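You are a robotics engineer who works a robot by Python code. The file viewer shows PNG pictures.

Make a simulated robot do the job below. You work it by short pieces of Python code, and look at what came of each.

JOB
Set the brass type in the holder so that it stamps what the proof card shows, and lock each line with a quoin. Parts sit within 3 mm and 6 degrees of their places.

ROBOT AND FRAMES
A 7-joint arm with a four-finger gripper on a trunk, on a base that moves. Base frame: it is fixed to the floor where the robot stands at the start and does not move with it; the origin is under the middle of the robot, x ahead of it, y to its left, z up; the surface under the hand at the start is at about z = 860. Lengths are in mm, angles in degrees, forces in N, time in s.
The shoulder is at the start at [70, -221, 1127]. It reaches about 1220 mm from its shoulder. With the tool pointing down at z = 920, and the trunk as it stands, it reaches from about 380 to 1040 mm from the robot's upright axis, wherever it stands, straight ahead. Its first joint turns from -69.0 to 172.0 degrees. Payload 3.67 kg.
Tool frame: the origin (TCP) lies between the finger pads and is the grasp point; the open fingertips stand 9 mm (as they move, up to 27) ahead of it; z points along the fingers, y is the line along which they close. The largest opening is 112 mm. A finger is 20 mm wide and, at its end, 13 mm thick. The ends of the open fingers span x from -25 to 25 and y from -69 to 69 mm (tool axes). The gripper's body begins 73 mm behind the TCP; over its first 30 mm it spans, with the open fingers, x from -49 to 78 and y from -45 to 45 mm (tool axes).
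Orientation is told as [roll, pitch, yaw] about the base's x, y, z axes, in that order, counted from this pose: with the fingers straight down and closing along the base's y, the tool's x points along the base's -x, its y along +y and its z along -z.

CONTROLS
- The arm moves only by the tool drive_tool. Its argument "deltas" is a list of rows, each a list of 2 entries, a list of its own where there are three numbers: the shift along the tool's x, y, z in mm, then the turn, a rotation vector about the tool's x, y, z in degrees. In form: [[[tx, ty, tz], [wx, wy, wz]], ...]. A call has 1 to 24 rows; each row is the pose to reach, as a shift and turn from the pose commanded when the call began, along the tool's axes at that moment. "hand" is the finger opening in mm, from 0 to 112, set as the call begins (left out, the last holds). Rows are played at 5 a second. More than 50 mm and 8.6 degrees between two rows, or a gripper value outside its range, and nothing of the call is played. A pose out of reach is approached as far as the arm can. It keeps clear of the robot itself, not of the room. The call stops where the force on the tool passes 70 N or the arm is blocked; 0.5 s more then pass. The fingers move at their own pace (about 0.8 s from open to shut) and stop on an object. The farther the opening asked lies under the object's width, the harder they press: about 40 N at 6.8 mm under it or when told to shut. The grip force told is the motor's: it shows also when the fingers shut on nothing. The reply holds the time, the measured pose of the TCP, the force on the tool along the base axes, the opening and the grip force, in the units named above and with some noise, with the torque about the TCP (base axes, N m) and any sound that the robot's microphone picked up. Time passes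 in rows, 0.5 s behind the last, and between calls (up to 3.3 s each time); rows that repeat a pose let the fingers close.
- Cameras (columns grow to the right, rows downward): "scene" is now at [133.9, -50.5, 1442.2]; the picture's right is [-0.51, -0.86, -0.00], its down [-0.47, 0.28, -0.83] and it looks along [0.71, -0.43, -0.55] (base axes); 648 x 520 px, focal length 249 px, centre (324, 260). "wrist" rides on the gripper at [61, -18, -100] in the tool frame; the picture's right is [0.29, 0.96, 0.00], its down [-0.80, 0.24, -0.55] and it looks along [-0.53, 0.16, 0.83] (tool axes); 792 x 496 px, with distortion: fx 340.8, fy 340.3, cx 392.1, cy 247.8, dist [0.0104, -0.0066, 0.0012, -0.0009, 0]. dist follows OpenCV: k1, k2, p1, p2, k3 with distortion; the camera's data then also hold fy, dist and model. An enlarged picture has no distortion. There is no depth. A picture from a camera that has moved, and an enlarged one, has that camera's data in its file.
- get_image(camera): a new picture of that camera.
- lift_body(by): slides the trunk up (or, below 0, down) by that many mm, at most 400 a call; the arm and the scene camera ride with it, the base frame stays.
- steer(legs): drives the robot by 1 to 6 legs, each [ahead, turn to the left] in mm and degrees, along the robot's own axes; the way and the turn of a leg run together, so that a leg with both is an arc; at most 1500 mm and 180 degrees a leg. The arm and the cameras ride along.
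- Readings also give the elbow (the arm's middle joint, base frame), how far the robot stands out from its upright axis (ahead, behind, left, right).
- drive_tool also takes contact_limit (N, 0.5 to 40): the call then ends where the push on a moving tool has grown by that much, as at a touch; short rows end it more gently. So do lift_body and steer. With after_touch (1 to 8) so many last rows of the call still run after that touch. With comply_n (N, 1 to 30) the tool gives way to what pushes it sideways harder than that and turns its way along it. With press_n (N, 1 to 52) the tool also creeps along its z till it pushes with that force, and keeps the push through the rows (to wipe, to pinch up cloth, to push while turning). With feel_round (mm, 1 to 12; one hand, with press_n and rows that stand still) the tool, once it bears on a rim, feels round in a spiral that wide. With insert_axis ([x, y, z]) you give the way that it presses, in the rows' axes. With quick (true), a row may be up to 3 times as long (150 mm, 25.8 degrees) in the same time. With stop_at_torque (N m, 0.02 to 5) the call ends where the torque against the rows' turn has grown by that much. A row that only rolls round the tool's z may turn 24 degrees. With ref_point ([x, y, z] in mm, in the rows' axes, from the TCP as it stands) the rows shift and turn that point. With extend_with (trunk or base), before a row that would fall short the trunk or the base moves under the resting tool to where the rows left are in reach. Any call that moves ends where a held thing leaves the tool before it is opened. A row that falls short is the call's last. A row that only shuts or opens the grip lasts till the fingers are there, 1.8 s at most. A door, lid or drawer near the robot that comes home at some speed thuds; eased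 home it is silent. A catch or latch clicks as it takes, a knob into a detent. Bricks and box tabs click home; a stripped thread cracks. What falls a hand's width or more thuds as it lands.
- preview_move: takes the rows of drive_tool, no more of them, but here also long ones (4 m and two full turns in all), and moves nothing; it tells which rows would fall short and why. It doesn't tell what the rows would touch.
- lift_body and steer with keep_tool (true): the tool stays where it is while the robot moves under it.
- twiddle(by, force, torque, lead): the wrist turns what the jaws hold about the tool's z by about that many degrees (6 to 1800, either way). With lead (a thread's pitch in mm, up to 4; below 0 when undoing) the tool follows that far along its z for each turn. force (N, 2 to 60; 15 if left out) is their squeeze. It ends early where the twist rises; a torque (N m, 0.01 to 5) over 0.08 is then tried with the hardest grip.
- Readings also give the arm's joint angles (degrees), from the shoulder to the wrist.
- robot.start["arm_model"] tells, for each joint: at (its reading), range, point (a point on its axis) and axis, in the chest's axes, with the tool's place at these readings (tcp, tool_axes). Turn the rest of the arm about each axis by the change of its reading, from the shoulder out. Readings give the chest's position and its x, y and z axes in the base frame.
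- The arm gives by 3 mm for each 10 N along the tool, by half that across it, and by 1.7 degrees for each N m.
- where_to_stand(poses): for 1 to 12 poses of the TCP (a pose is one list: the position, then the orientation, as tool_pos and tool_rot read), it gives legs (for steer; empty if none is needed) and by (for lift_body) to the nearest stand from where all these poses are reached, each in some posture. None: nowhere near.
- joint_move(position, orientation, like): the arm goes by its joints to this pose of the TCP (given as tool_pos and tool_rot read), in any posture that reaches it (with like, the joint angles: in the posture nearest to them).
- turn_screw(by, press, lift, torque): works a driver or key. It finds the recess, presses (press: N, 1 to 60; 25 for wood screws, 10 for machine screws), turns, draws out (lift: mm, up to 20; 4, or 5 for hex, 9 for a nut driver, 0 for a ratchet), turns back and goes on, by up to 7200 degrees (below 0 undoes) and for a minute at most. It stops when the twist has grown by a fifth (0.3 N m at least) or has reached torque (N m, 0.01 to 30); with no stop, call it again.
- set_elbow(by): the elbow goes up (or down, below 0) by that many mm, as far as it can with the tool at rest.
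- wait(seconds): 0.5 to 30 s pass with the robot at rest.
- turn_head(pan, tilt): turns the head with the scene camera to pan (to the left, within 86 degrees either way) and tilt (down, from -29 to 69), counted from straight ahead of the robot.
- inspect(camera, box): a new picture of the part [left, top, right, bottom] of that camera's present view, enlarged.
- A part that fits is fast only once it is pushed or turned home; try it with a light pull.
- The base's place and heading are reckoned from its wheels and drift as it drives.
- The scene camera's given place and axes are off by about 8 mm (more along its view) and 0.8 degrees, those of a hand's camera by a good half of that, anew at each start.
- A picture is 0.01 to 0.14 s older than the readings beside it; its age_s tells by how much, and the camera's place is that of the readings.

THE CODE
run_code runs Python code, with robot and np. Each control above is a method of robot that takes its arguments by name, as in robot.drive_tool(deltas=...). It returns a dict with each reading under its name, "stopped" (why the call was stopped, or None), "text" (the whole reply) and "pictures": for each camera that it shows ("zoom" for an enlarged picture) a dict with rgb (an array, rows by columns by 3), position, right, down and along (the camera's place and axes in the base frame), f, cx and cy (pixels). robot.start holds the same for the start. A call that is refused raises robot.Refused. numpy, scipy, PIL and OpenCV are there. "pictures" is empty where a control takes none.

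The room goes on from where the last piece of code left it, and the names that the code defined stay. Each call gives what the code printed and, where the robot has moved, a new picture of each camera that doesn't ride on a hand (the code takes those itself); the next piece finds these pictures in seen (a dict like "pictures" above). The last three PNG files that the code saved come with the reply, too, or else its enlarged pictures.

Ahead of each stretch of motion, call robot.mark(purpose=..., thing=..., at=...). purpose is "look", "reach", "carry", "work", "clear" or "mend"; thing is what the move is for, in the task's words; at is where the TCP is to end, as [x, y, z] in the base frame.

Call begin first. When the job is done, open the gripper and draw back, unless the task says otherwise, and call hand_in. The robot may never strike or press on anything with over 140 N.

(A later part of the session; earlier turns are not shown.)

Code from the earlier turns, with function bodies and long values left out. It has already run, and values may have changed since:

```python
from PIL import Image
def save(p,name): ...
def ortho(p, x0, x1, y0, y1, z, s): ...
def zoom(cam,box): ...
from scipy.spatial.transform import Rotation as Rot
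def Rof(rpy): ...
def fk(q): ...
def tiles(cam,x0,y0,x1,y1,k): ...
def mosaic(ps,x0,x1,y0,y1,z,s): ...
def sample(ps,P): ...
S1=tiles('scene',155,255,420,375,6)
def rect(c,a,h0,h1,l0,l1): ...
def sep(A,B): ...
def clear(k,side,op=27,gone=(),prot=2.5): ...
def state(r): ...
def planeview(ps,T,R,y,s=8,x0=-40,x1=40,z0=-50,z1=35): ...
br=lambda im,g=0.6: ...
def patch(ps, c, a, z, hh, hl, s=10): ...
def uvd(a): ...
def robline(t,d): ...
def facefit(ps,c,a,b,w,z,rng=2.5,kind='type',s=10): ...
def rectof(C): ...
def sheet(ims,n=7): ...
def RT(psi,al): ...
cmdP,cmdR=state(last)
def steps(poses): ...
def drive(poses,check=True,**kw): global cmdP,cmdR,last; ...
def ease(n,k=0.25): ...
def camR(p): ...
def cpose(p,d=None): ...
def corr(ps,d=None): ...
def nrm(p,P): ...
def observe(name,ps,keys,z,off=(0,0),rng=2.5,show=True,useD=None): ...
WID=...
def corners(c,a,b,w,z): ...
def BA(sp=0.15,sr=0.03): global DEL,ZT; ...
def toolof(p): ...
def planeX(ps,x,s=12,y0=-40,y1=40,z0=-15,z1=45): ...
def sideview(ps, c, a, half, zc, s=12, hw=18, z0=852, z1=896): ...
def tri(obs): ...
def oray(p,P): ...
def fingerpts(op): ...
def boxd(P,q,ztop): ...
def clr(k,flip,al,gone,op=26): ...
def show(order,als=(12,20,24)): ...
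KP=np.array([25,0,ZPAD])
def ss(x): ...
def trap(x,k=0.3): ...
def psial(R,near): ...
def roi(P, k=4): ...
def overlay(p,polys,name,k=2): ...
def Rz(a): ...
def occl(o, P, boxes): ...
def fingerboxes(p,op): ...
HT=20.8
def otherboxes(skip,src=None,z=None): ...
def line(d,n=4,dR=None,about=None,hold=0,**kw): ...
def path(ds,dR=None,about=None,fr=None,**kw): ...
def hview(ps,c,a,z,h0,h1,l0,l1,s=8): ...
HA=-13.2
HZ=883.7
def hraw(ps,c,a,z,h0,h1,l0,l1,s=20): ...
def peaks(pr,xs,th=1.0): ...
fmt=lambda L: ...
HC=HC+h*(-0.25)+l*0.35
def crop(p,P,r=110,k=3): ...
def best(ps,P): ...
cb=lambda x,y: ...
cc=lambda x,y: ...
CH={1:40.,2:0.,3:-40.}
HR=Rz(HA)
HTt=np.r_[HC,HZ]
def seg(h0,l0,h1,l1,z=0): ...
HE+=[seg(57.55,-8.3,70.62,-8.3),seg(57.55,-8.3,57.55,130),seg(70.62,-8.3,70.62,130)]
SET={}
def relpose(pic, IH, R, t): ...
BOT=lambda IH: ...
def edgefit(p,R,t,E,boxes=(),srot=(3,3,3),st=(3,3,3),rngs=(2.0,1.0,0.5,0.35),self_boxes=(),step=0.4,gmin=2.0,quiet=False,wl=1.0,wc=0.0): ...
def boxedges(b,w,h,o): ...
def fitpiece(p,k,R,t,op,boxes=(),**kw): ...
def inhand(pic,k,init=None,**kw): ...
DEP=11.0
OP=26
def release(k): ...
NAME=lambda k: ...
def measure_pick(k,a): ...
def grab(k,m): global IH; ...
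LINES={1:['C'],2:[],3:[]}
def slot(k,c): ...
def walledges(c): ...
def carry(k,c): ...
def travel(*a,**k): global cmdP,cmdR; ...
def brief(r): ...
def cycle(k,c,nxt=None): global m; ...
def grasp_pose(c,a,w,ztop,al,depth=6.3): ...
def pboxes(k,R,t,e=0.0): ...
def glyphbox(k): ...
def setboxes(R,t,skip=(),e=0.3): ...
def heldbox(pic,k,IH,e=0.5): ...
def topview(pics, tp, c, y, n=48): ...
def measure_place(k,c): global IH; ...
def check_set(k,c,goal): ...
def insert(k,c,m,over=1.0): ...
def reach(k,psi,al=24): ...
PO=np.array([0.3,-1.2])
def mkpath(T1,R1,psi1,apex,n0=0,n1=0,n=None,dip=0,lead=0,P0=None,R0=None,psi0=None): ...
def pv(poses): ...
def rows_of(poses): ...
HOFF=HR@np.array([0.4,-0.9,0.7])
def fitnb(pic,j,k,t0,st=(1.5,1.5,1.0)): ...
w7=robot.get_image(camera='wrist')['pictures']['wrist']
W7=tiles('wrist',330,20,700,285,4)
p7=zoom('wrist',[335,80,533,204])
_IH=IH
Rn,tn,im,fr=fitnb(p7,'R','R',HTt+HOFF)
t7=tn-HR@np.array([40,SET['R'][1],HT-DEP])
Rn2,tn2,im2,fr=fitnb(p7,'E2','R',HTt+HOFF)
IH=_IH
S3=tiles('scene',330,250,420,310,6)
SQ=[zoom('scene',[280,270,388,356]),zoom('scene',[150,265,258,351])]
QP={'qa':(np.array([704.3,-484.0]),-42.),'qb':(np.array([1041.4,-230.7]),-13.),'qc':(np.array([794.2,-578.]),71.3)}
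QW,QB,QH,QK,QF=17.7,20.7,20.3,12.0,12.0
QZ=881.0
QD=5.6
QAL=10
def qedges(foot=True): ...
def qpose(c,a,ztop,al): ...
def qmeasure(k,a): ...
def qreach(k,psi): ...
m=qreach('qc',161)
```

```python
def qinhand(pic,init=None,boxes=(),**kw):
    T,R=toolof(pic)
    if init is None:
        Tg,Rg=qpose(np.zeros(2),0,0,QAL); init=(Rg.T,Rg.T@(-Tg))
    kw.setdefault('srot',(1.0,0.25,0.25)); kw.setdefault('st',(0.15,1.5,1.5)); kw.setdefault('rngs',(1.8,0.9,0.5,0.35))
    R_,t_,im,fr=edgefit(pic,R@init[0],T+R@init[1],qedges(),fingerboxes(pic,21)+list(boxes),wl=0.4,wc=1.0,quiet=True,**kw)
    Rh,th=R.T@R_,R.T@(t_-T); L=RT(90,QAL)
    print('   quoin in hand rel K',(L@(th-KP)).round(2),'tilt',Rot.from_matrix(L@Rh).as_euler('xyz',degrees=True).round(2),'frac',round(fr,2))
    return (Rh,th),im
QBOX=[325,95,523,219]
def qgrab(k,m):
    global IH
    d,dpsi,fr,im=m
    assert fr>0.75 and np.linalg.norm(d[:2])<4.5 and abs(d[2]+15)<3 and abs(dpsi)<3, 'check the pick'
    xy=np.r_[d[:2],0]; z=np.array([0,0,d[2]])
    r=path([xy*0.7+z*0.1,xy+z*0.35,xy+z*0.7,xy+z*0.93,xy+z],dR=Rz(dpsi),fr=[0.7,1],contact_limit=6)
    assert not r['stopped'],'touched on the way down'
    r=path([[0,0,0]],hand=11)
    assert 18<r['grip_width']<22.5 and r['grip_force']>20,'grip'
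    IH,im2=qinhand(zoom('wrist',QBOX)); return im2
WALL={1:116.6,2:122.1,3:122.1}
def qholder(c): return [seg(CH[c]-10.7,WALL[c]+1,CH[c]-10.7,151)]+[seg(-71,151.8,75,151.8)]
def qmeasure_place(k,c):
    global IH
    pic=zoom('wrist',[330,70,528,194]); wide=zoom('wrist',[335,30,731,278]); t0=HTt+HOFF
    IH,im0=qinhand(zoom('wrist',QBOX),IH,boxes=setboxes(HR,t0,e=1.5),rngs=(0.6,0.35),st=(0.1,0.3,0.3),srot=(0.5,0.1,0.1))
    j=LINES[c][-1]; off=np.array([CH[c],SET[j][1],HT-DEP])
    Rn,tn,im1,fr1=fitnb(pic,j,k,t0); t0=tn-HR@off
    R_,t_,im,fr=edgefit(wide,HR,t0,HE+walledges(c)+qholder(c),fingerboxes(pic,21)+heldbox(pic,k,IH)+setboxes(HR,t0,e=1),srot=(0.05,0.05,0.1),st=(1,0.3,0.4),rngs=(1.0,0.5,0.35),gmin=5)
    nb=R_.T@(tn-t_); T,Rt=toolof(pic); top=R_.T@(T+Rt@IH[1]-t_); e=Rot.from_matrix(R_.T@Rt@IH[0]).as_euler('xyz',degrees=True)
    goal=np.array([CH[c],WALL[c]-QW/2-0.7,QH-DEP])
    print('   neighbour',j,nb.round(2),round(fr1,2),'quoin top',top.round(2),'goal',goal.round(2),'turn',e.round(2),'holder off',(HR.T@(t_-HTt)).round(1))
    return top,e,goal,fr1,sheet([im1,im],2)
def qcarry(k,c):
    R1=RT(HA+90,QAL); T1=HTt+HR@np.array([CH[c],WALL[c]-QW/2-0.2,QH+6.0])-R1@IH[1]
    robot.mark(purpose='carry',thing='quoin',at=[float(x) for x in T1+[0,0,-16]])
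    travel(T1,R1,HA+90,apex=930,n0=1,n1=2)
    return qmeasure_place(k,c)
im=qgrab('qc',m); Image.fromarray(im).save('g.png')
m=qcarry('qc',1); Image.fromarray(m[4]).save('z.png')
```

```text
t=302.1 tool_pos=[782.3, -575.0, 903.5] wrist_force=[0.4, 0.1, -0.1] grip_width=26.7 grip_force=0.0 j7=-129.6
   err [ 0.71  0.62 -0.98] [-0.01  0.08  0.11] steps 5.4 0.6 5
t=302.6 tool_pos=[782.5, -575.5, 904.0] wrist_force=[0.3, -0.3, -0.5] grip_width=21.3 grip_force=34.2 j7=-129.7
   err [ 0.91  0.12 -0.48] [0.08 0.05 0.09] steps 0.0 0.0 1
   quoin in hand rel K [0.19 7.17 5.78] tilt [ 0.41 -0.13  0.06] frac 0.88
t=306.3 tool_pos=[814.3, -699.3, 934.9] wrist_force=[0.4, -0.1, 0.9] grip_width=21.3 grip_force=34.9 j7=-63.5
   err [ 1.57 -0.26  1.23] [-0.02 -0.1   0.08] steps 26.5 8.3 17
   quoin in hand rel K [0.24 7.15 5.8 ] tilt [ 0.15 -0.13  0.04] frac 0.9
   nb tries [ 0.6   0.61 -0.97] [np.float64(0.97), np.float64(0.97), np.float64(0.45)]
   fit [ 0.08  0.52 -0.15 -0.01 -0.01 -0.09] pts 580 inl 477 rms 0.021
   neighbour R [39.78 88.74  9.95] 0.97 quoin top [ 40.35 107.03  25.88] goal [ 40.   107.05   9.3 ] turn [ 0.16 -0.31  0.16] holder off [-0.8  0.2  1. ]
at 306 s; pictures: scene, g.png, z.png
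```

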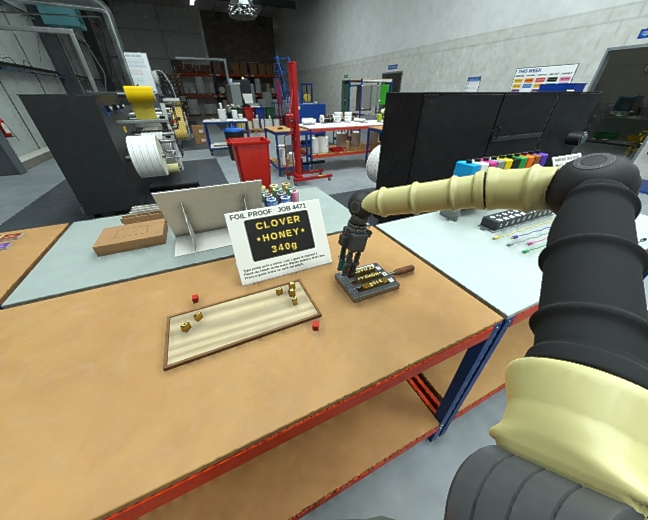

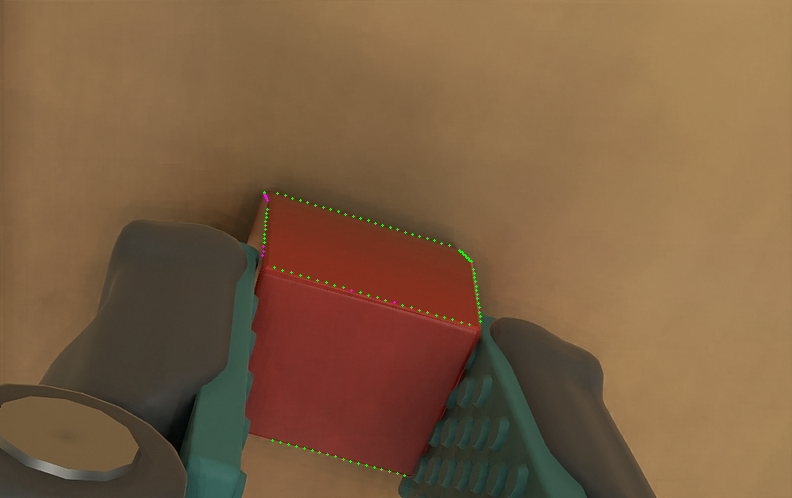

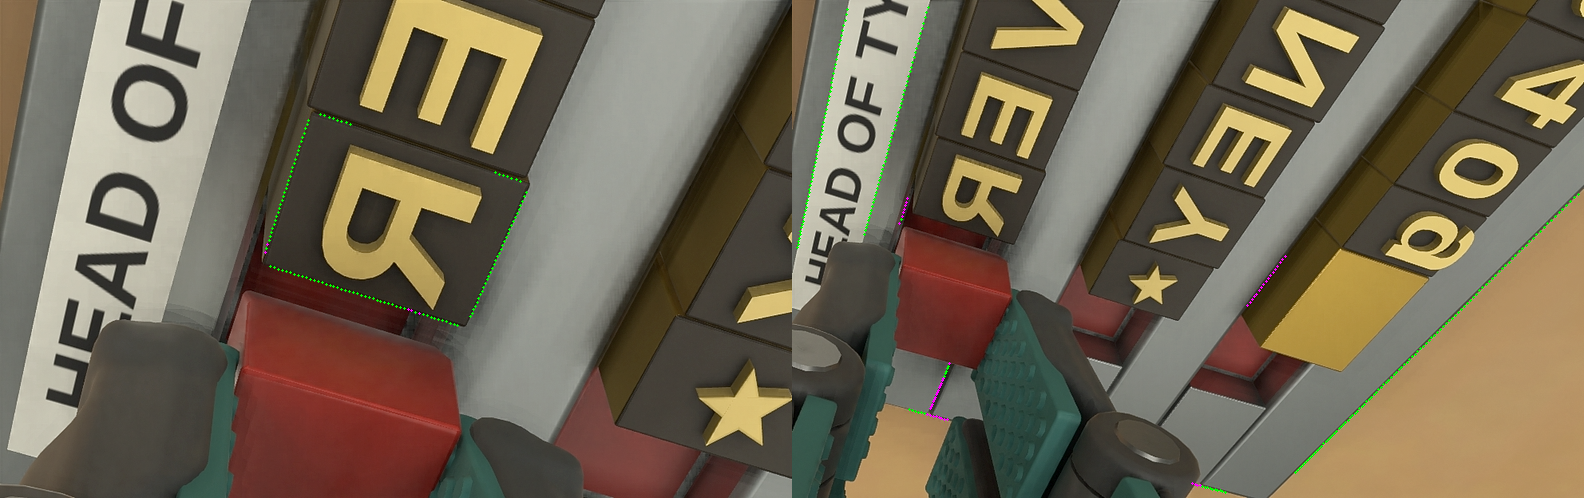

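```python
def qstate(k,c):
    global IH
    pic=zoom('wrist',[330,80,528,204]); T,R=toolof(pic)
    j=LINES[c][-1]; t0=HTt+HOFF
    Rn,tn,im1,fr1=fitnb(pic,j,k,t0); d=HR.T@(T+R@IH[1]-tn)
    print('   quoin top vs',j,'top: gap',round(d[1]-WID[j]/2-QW/2,2),'head',round(d[0],2),'up',round(d[2],2),round(fr1,2))
    return sheet([im1,br(zoom('wrist',QBOX)['rgb'],0.8)],2)
top,e,goal,fr,_=m
robot.mark(purpose='work',thing='quoin',at=[float(x) for x in cmdP+HR@(goal-top)])
r=path([HR@(goal+[0,0,z]-top) for z in (14,10.5,7.5,5,3,1.5,0.5,-0.5,-1.5,-2.5)],dR=Rz(-e[2]),about=IH[1],contact_limit=10)
print(r['text'])
Image.fromarray(qstate('qc',1)).save('z.png')
```

```text
t=309.0 tool_pos=[813.3, -700.6, 918.8] wrist_force=[-1.6, -3.7, 1.9] grip_width=21.3 grip_force=34.7 stopped=stopped in row 10: the force on the tool changed by as much as was asked; the commanded pose now lies on the row's line, as far along as the tool got j7=-63.0 | heard=snap
   err [0. 0. 0.] [0. 0. 0.] steps 3.5 0.2 10
t: 309.0
tool_pos: [813.3, -700.6, 918.8]
tool_rot: [-0.1, -9.9, 76.4]
wrist_force: [-1.6, -3.7, 1.9]
wrist_torque: [0.02, 0.0, -0.04]
grip_width: 21.3
grip_force: 34.7
joint angles: [136.6, 61.6, 28.4, 99.0, -62.4, -64.7, -63.0]
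elbow: [358.1, -836.9, 1297.1]
joints allow a turn about the tool's z of: [320.0, -110.0]
trunk travel left (down, up): [-574.0, 266.0]
robot x, y, heading: [151.4, -141.4, -5.8]
stands out: [767.0, 280.0, 300.0, 764.0]
chest position: [152.1, -142.6, 1126.1]
chest axes: [[0.9951, -0.0985, -0.0001], [0.0985, 0.9951, 0.0009], [0.0, -0.0009, 1.0]]
head pan, tilt: [-30.9, 33.6]
heard: snap
stopped in row 10: the force on the tool changed by as much as was asked; the commanded pose now lies on the row's line, as far along as the tool got
   nb tries [-2.62 -2.61 -2.72] [np.float64(0.92), np.float64(0.92), np.float64(0.86)]
   quoin top vs R top: gap 3.76 head -1.87 up -7.17 0.92
at 309 s; pictures: scene, z.png
```

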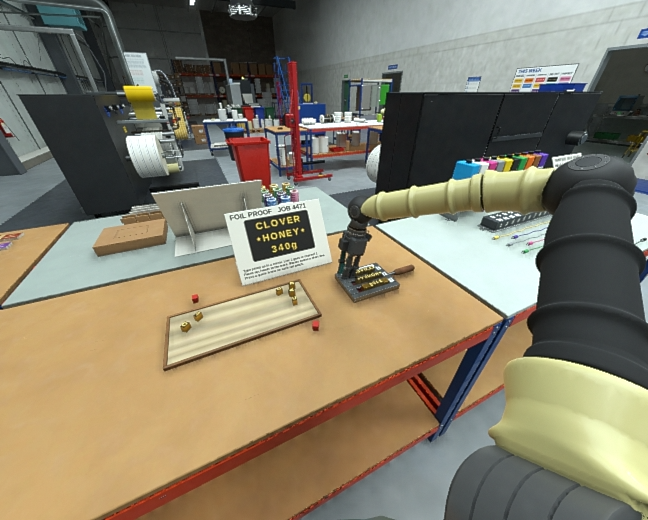

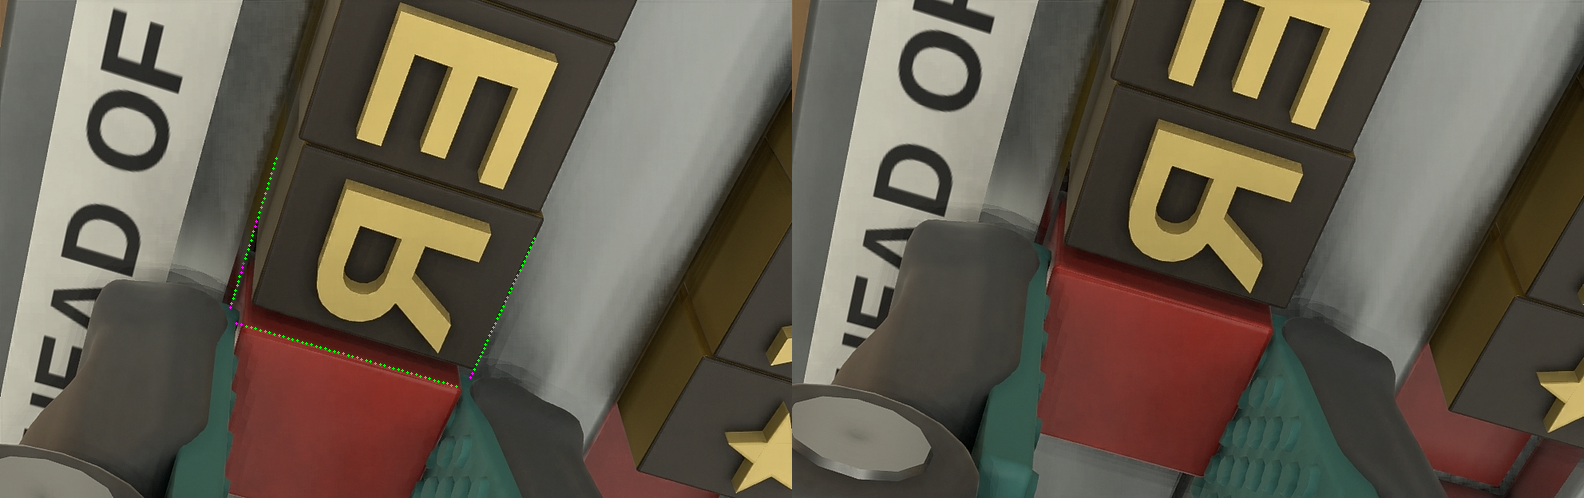

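```python
def qstate(k,c):
    pic=zoom('wrist',[330,80,528,204]); T,R=toolof(pic); tp=T+R@IH[1]
    j=LINES[c][-1]; t0=tp-HR@np.array([CH[c],WALL[c]-QW/2-0.3,HT-DEP])
    jj=j if j[0]=='b' else LINES[c][-2]
    Rn,tn,im1,fr1=fitnb(pic,jj,k,t0); d=HR.T@(tp-tn)
    print('   quoin top: gap to line',round(d[1]-(SET[j][1]-SET[jj][1])-WID[j]/2-QW/2,2),'head',round(d[0],2),'up',round(d[2],2),round(fr1,2))
    return sheet([im1,hview(corr([pic]),tp[:2],HA,tp[2],-16,16,-40,12,s=14)],2)
im0=qstate('qc',1)
r=path([[0,0,z] for z in (0.8,1.6,2.4,2.4,2.4)])
print(r['text'])
Image.fromarray(sheet([im0,qstate('qc',1)],1)).save('z.png')
```

```text
nb tries [0.54 0.54 0.54] [np.float64(0.93), np.float64(0.93), np.float64(0.93)]
   quoin top: gap to line 1.36 head -0.08 up 0.68 0.93
t=310.0 tool_pos=[813.3, -700.7, 918.8] wrist_force=[-0.4, -2.1, -5.0] grip_width=21.3 grip_force=34.2 j7=-63.0
   err [ 0.  -0.1 -2.4] [ 0.1  -0.02  0.  ] steps 0.8 0.0 5
t: 310.0
tool_pos: [813.3, -700.7, 918.8]
tool_rot: [-0.1, -10.0, 76.4]
wrist_force: [-0.4, -2.1, -5.0]
mean force: [-0.71, -3.02, -5.42]
wrist_torque: [0.02, -0.02, -0.02]
grip_width: 21.3
grip_force: 34.2
joint angles: [136.7, 61.6, 28.4, 99.0, -62.4, -64.7, -63.0]
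elbow: [356.1, -837.9, 1292.5]
joints allow a turn about the tool's z of: [320.0, -110.0]
trunk travel left (down, up): [-574.0, 266.0]
robot x, y, heading: [151.5, -141.4, -5.7]
stands out: [767.0, 280.0, 300.0, 765.0]
chest position: [152.6, -143.0, 1126.1]
chest axes: [[0.9951, -0.0984, -0.0006], [0.0984, 0.9951, 0.0013], [0.0005, -0.0013, 1.0]]
head pan, tilt: [-30.9, 33.6]
   nb tries [0.55 0.56 0.55] [np.float64(0.93), np.float64(0.93), np.float64(0.93)]
   quoin top: gap to line 1.35 head -0.06 up 0.68 0.93
at 310 s; pictures: scene, z.png
```

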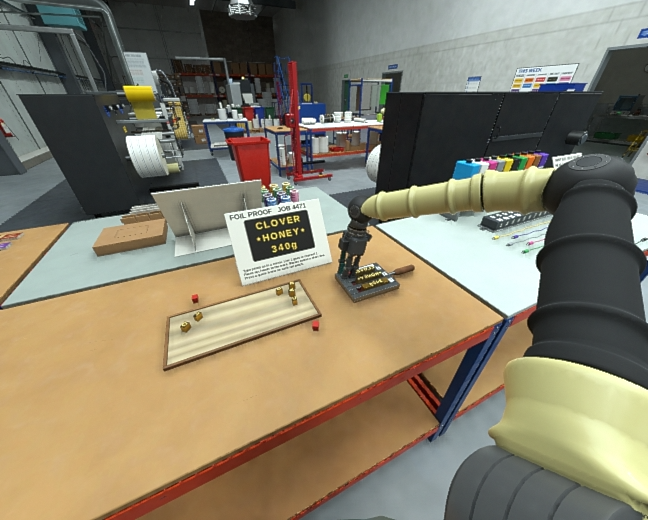

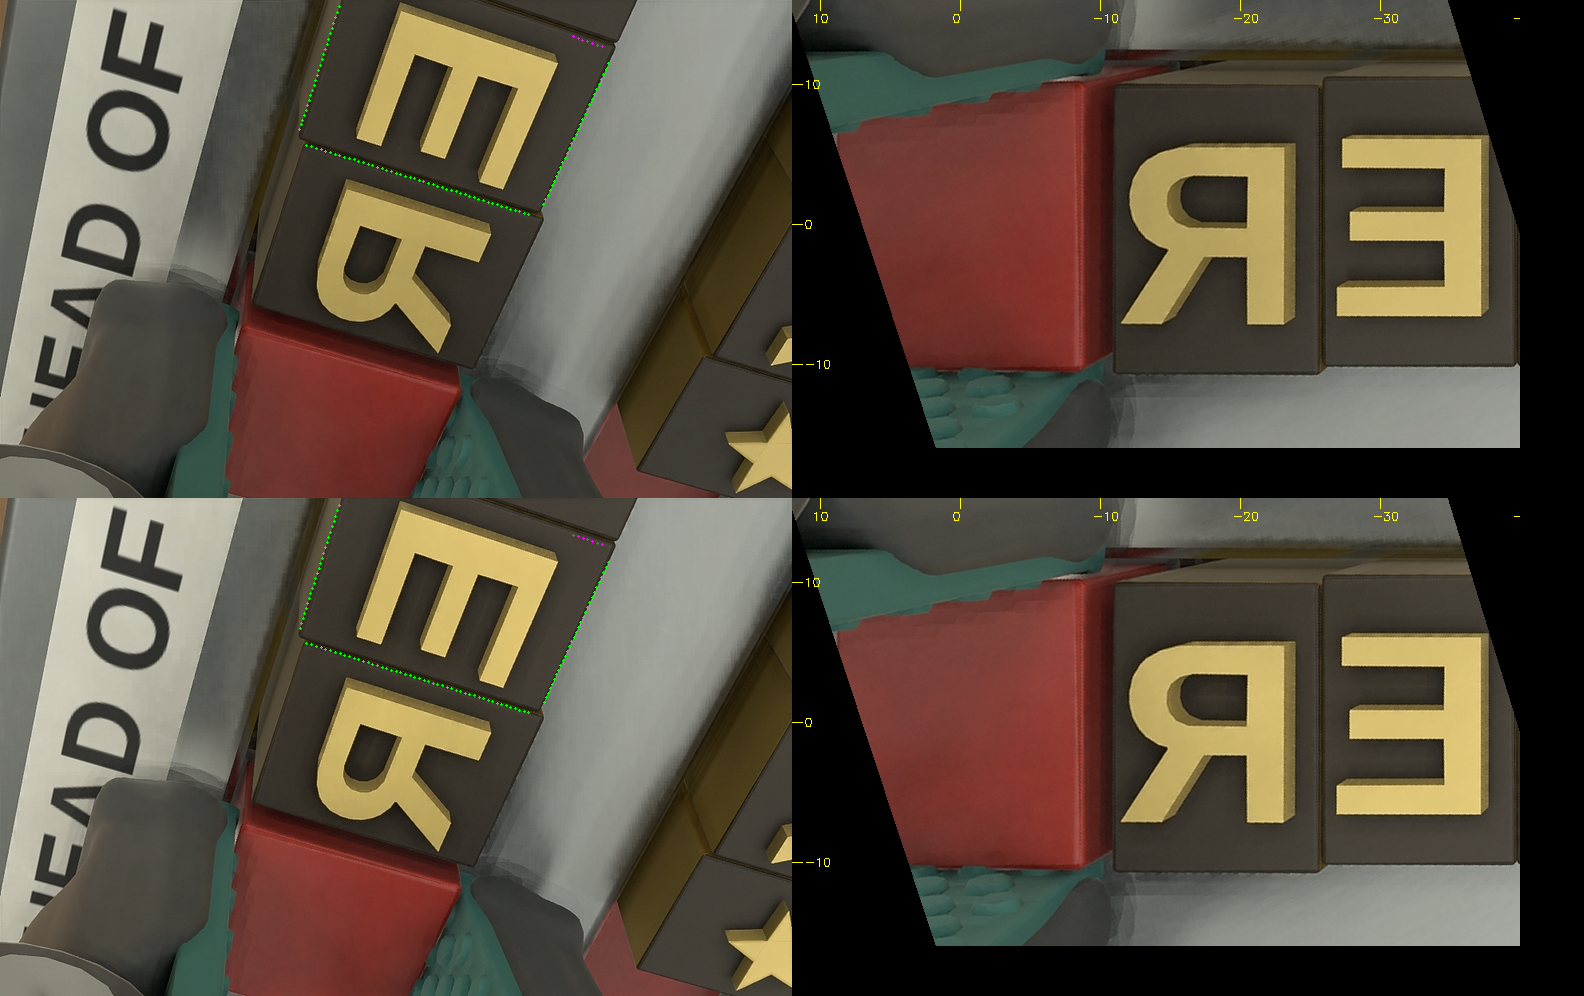

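```python
r=path([[0,0,-z] for z in (2.5,5,7,8.4,8.4,8.4)])
print(r.get('mean force'),r.get('heard'))
Image.fromarray(qstate('qc',1)).save('z.png')
```

```text
t=311.3 tool_pos=[813.2, -700.5, 918.7] wrist_force=[-0.6, -6.9, 10.2] grip_width=21.3 grip_force=34.7 j7=-62.9
   err [-0.1  0.1  5.9] [-0.34 -0.12  0.17] steps 2.5 0.0 6
[-0.76, -6.26, 10.78] None
   nb tries [0.54 0.54 0.54] [np.float64(0.93), np.float64(0.93), np.float64(0.93)]
   quoin top: gap to line 1.36 head -0.1 up 0.74 0.93
at 311 s; pictures: scene, z.png
```

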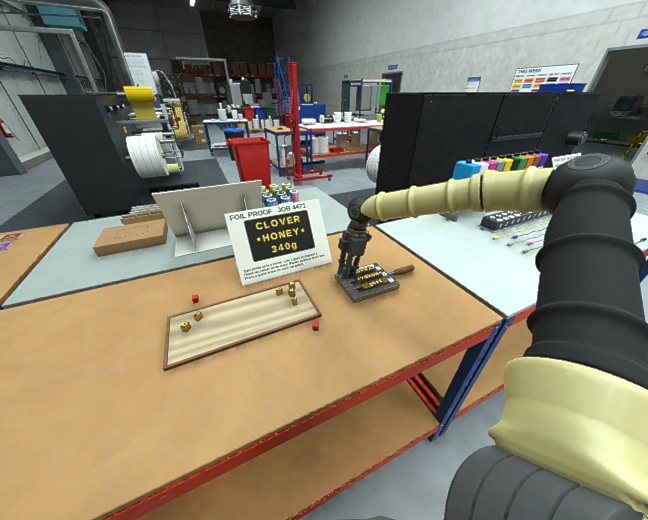

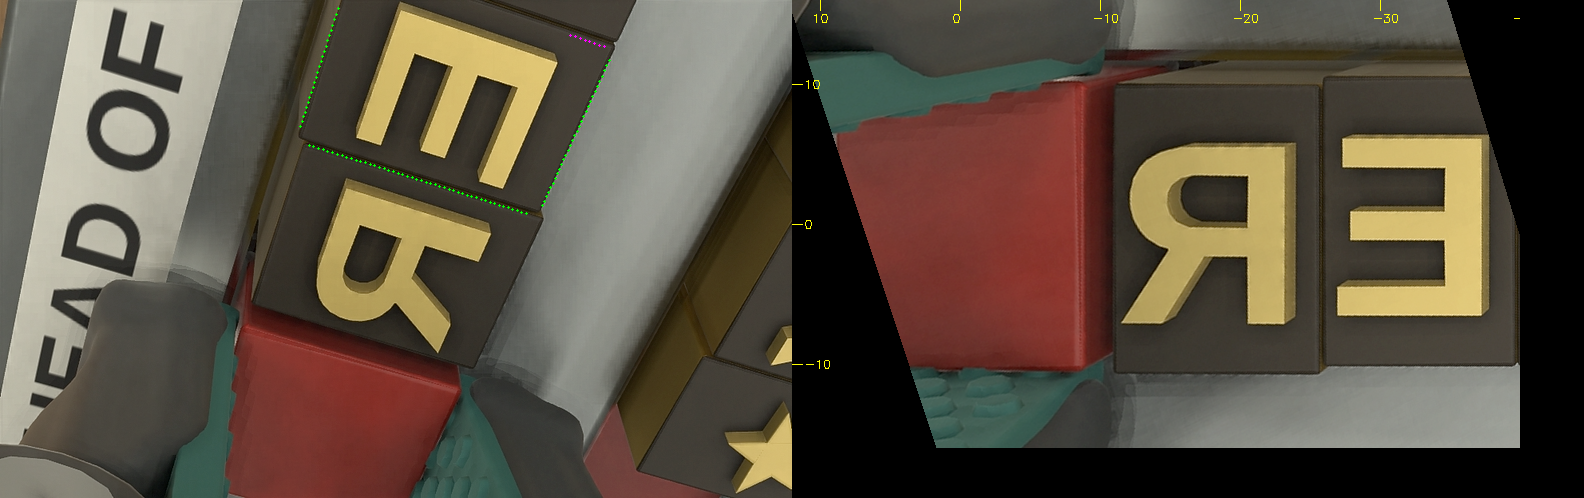

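```python
r=path([[0,0,z] for z in (-2.5,-4.5,-5,-5,-2,3,6)])
print(r.get('heard'))
Image.fromarray(qstate('qc',1)).save('z.png')
```

```text
t=312.9 tool_pos=[813.3, -700.5, 918.6] wrist_force=[-1.4, -1.3, -2.9] grip_width=21.3 grip_force=34.5 j7=-62.8
   err [ 0.   0.1 -0.2] [-0.46 -0.19  0.05] steps 5.0 0.0 7
None
   nb tries [0.54 0.55 0.54] [np.float64(0.93), np.float64(0.93), np.float64(0.93)]
   quoin top: gap to line 1.36 head -0.09 up 0.63 0.93
at 313 s; pictures: scene, z.png
```

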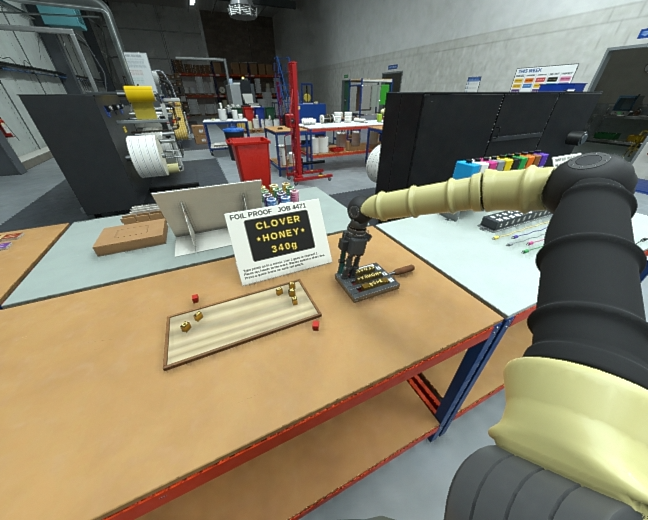

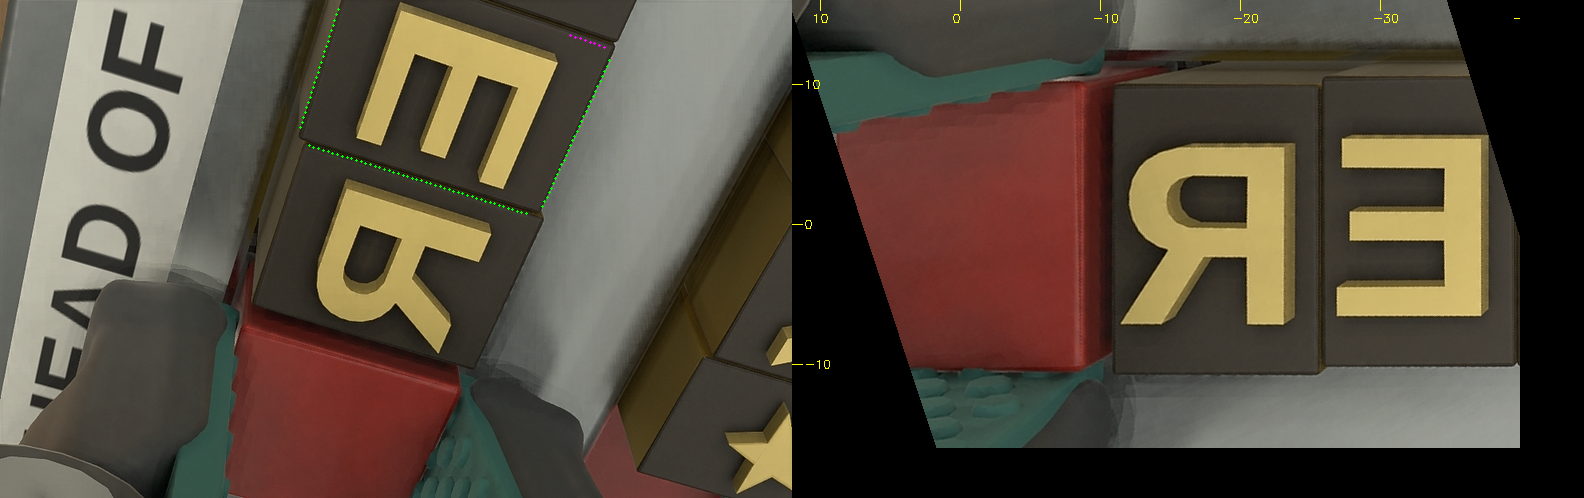

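```python
def qrelease(dz=0):
    robot.mark(purpose='clear',thing='quoin',at=[float(x) for x in cmdP+[0,0,13+dz]])
    return path([[0,0,dz],[0,0,0.5+dz],[0,0,5+dz],[0,0,13+dz]],hand=OP)
qrelease(); SET['qc']=(1,107.4)
m=qreach('qa',48); Image.fromarray(m[3]).save('z.png')
s4=zoom('scene',[325,245,433,331]); Image.fromarray(hview([s4],HC,HA,HZ+9.8,-85,90,-40,165,s=6)).save('o2.png')
```

```text
t=314.3 tool_pos=[812.8, -698.9, 932.6] wrist_force=[0.4, 0.3, 0.3] grip_width=25.9 grip_force=0.0 j7=-63.2
   err [-0.5  1.7  0.8] [ 0.1  -0.02  0.  ] steps 8.0 0.0 4
t=316.8 tool_pos=[710.5, -472.5, 920.4] wrist_force=[-1.1, -1.2, -0.5] grip_width=25.9 grip_force=0.0 j7=-0.7
   err [-2.09  2.87  0.55] [ 0.08 -0.21  0.38] steps 38.1 4.4 10
   fit [ 0.38 -0.92 -0.57  0.13 -0.13  0.5 ] pts 237 inl 203 rms 0.041
   quoin at [ 703.96 -484.94  880.43] move [  2.36  -0.08 -15.72] dpsi 0.01 frac 0.86
at 317 s; pictures: scene, z.png, o2.png
```

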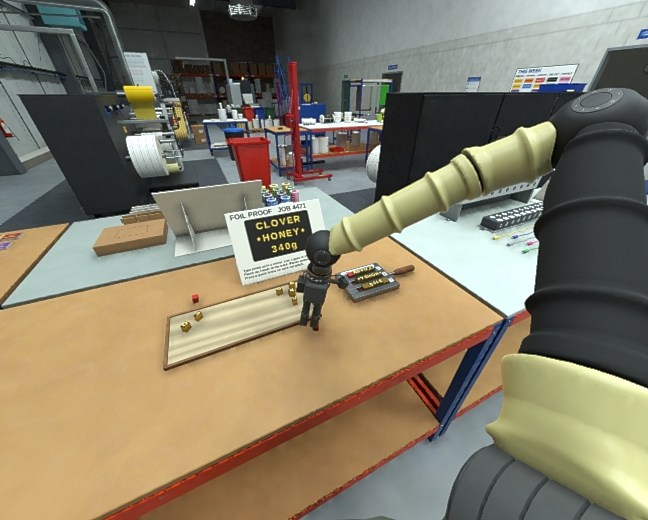

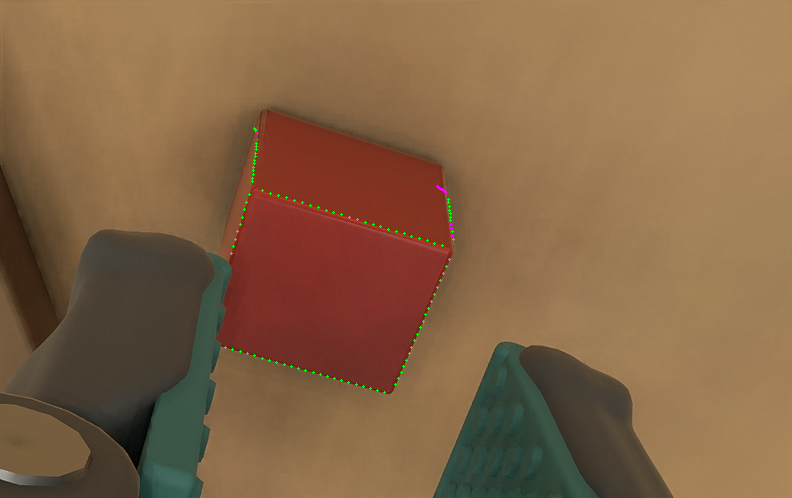

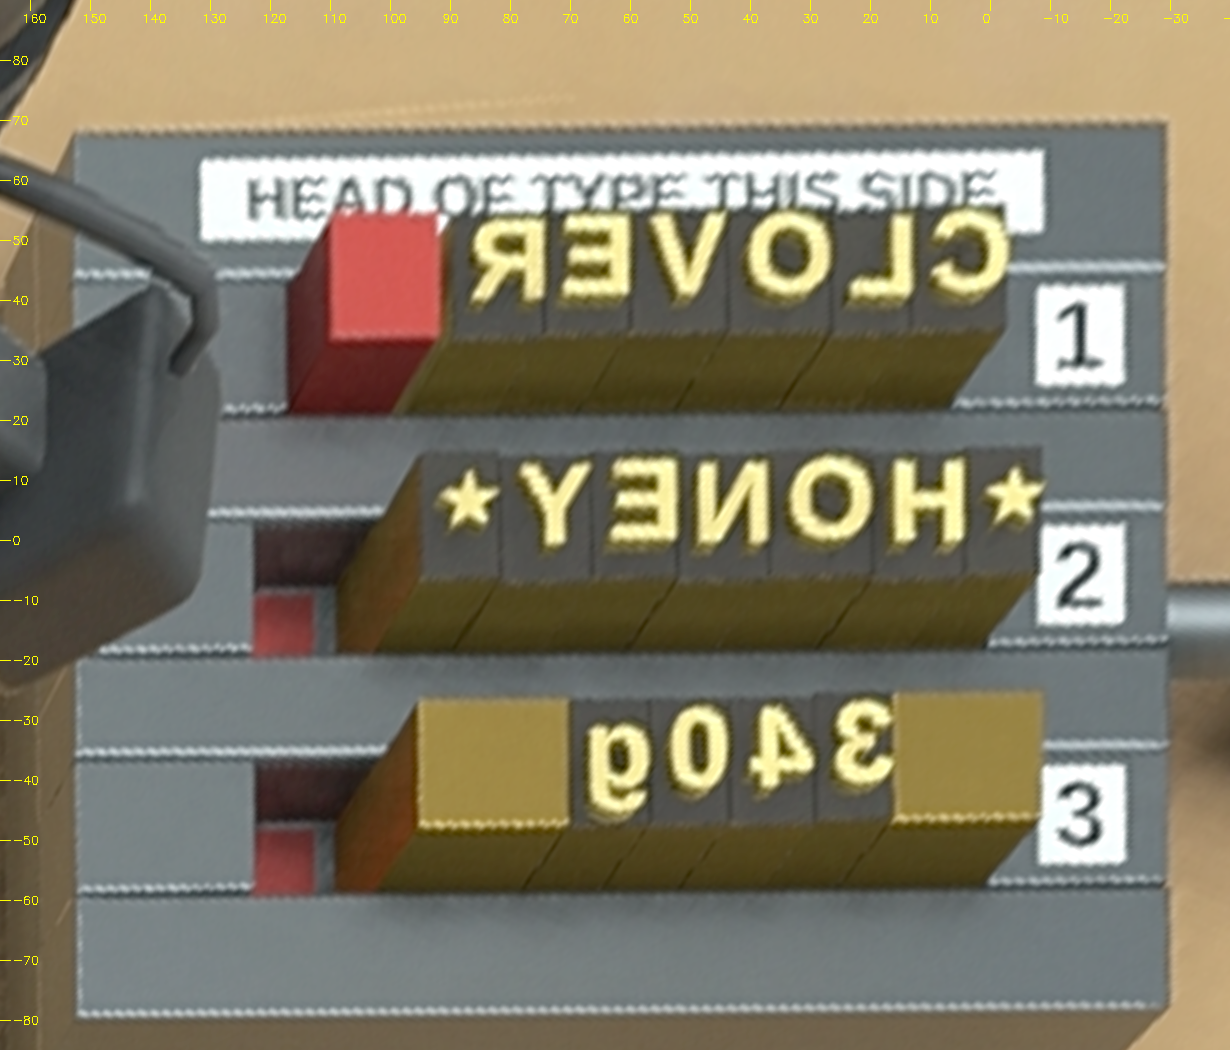

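```python
FLAT=True; QH=20.7; QB=20.8; QW=17.8
_qedges=qedges
def qedges(foot=True):
    if not FLAT: return _qedges(foot)
    b,w=QB/2,QW/2; V=lambda *a:np.array(a,float)
    return [(V(s*b,-w,-.2),V(s*b,w,-.2)) for s in (1,-1)]+[(V(-b,w,-.2),V(b,w,-.2)),(V(-b,-w,-.3),V(b,-w,-.3))]+[(V(s*b,-w+.15,0),V(s*b,-w+.15,-QH)) for s in (1,-1)]+[(V(-b,-w,-QH+.2),V(b,-w,-QH+.2))]
QAL=24
m=qmeasure('qa',-42.); d,dpsi,fr,im=m
R1=RT(psial(cmdR,48)[0]+dpsi,24); K1=cmdP+cmdR@KP+d+[0,0,13]
robot.mark(purpose='reach',thing='quoin',at=[float(x) for x in K1-R1@KP-[0,0,13]])
travel(K1-R1@KP,R1,48,n=5)
m=qmeasure('qa',-42.); Image.fromarray(sheet([im,m[3]],2)).save('z.png')
```

```text
fit [ 0.21 -0.38 -1.32  0.23 -0.06  0.52] pts 296 inl 230 rms 0.026
   quoin at [ 704.2  -484.43  879.68] move [  2.21   1.91 -16.47] dpsi 0.03 frac 0.78
t=318.2 tool_pos=[708.6, -478.1, 921.3] wrist_force=[-0.1, 0.5, -0.1] grip_width=25.9 grip_force=0.1 j7=-3.1
   err [-1.16  2.18  0.77] [-0.03  0.27  0.04] steps 1.7 3.9 5
   fit [-0.18 -0.37  0.13  0.24 -0.11  0.3 ] pts 322 inl 266 rms 0.032
   quoin at [ 703.92 -484.15  881.13] move [  0.04  -0.58 -12.86] dpsi 0.06 frac 0.83
at 318 s; pictures: scene, z.png
```

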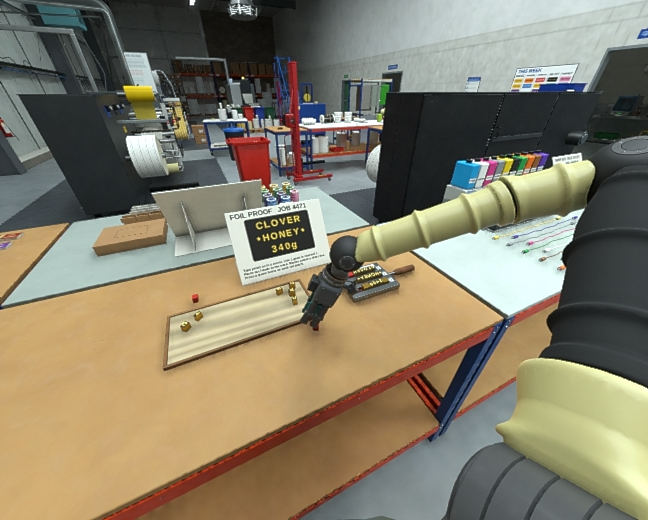

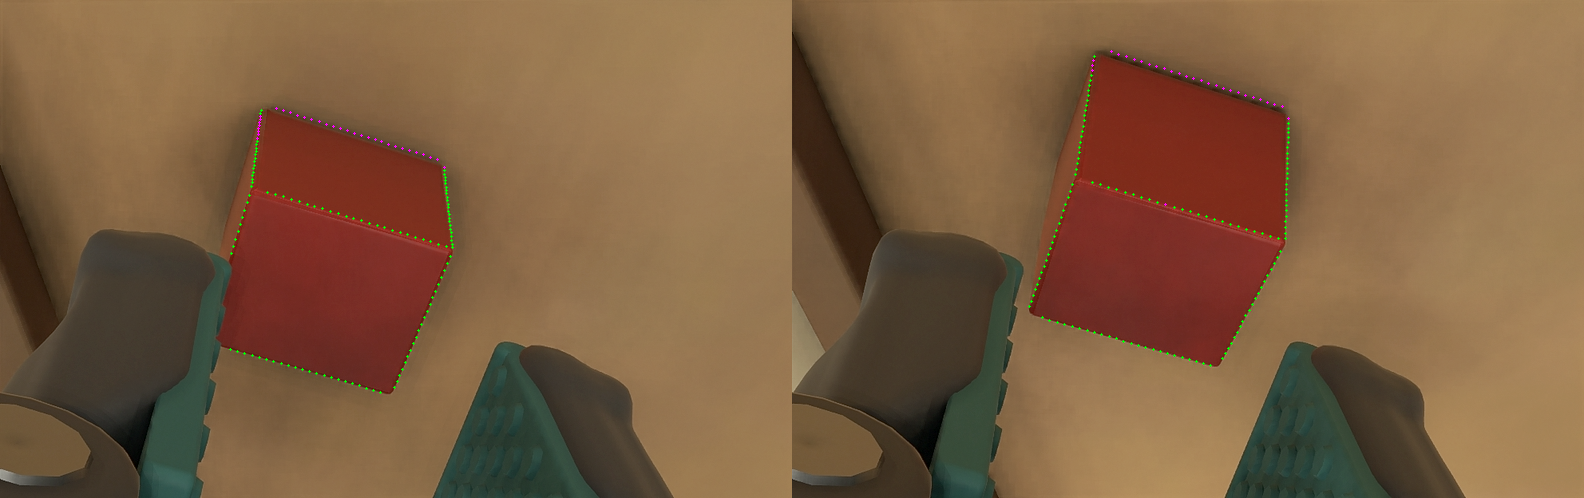

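```python
m=(m[0]+np.r_[uvd(-42)[1]*-1.0,0],)+m[1:]
im=qgrab('qa',m); Image.fromarray(im).save('g.png')
c=3; R1=RT(HA-90,QAL); T1=HTt+HR@np.array([CH[c],WALL[c]-QW/2-1.0,QH+7.5])-R1@IH[1]
robot.mark(purpose='carry',thing='quoin',at=[float(x) for x in T1+[0,0,-17]])
travel(T1,R1,HA-90,apex=932,n0=1,n1=2)
W8=tiles('wrist',330,0,700,250,4)
Image.fromarray(hview(corr(W8),HC,HA,HZ+0.7,-80,60,60,165,s=9)).save('o1.png')
w8=robot.get_image(camera='wrist')['pictures']['wrist']; save(w8,'w.png')
```

```text
t=319.5 tool_pos=[707.8, -481.6, 908.0] wrist_force=[-0.6, -0.1, -0.7] grip_width=25.9 grip_force=0.0 j7=-2.7
   err [-0.58 -0.78  0.1 ] [0.04 0.26 0.01] steps 4.5 0.0 5
t=320.1 tool_pos=[707.4, -481.2, 907.6] wrist_force=[-0.6, 0.3, 0.1] grip_width=21.2 grip_force=35.8 j7=-2.8
   err [-0.98 -0.38 -0.3 ] [0.04 0.26 0.01] steps 0.0 0.0 1
   quoin in hand rel K [-0.24  8.85  5.  ] tilt [ 1.51 -0.03  0.02] frac 0.75
t=325.3 tool_pos=[732.7, -691.3, 938.6] wrist_force=[-0.1, -0.1, -0.6] grip_width=21.2 grip_force=35.5 j7=140.1
   err [ 0.64  1.13 -1.76] [ 0.08 -0.11  0.04] steps 27.7 10.0 24
at 325 s; pictures: scene, g.png, o1.png, w.png
```

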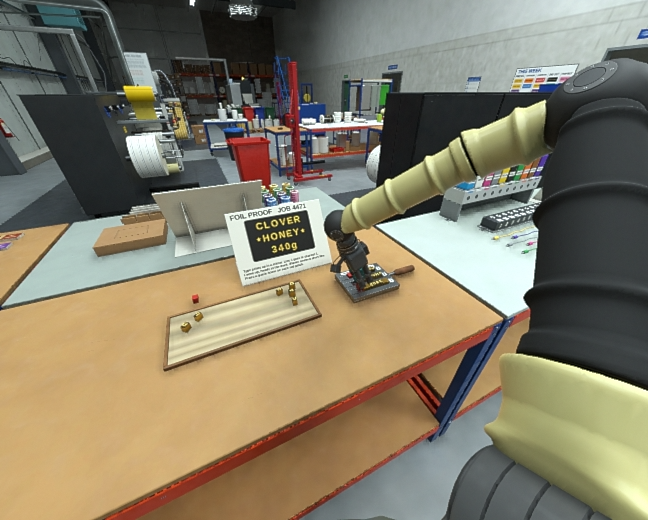

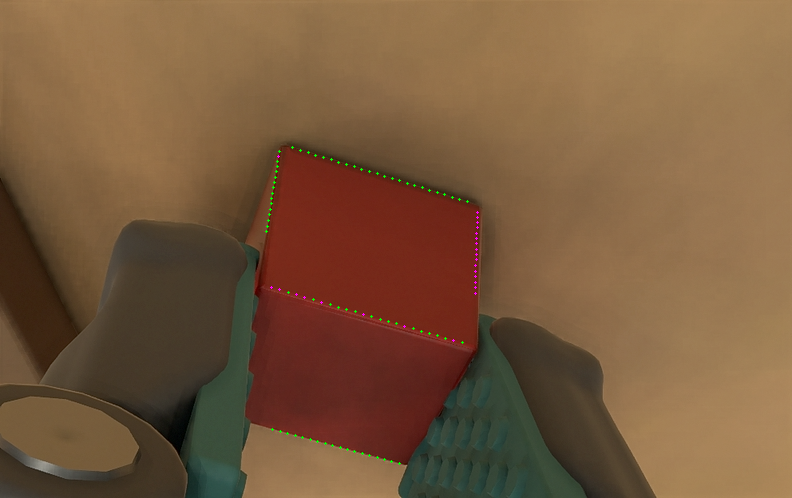

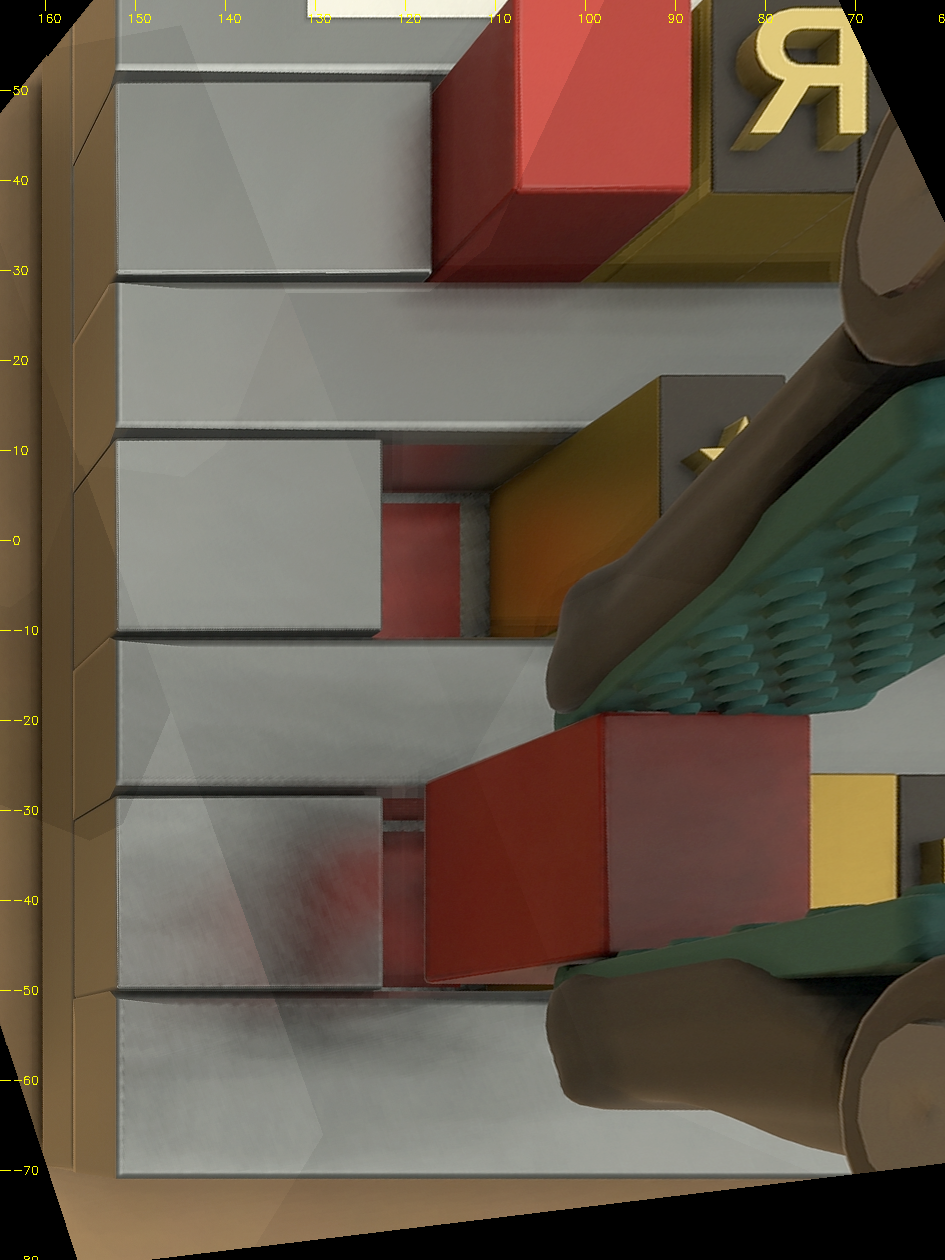

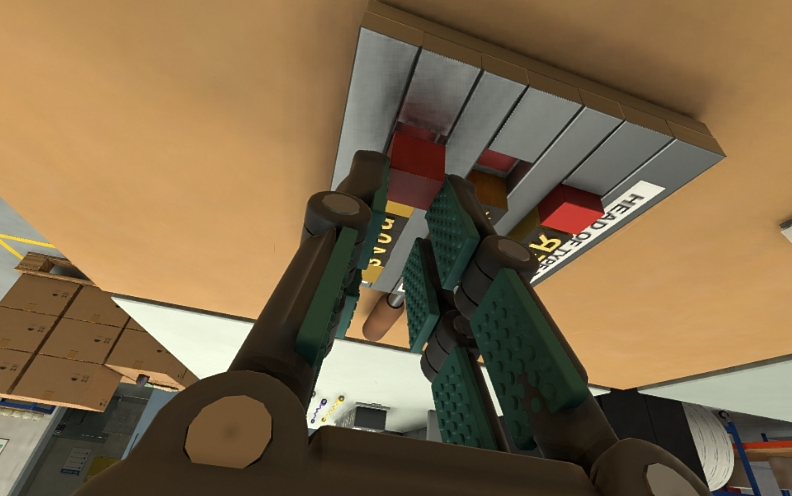

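```python
pic=zoom('wrist',[325,95,523,219]); wide=zoom('wrist',[335,20,731,268])
IH,im0=qinhand(pic,None,srot=(0.15,0.2,0.2),st=(0.15,3,2),rngs=(3,1.8,0.9,0.5,0.35))
LE=[seg(CH[j]+10.75,WALL[j]+1,CH[j]+10.75,150.5) for j in CH]+[seg(CH[j]-10,WALL[j],CH[j]+10,WALL[j]) for j in (2,3)]+[seg(-70,151.6,74,151.6),seg(-71.65,90,-71.65,151),seg(57.55,112,57.55,129),seg(70.62,100,70.62,129)]
t0=np.r_[HC,HZ-0.1]+HR@np.array([0.6,0.2,0])
R_,t_,im,fr=edgefit(wide,HR,t0,LE,fingerboxes(pic,21)+heldbox(pic,'qa',IH)+setboxes(HR,t0,e=1),srot=(0.08,0.08,0.3),st=(1,1,1),rngs=(1.0,0.5,0.35),gmin=5)
T,Rt=toolof(pic); top=R_.T@(T+Rt@IH[1]-t_); e=Rot.from_matrix(R_.T@Rt@IH[0]@Rz(180)).as_euler('xyz',degrees=True); print(top.round(2),e.round(2))
Image.fromarray(sheet([im0,im],2)).save('z.png')
bz=top[2]-QH
Image.fromarray(sheet([hview(corr(W8),t_[:2],HA,t_[2]+z,-56,-24,95,132,s=16) for z in (0,bz,top[2])],3)).save('o1.png')
```

```text
quoin in hand rel K [-0.27  9.54  4.5 ] tilt [-0.08  0.01 -0.01] frac 0.72
   fit [ 0.93 -0.45  0.01 -0.12 -0.32  0.21] pts 902 inl 650 rms 0.052
[-40.27 113.17  27.  ] [ 0.3   0.31 -0.15]
at 325 s; pictures: z.png, o1.png
```

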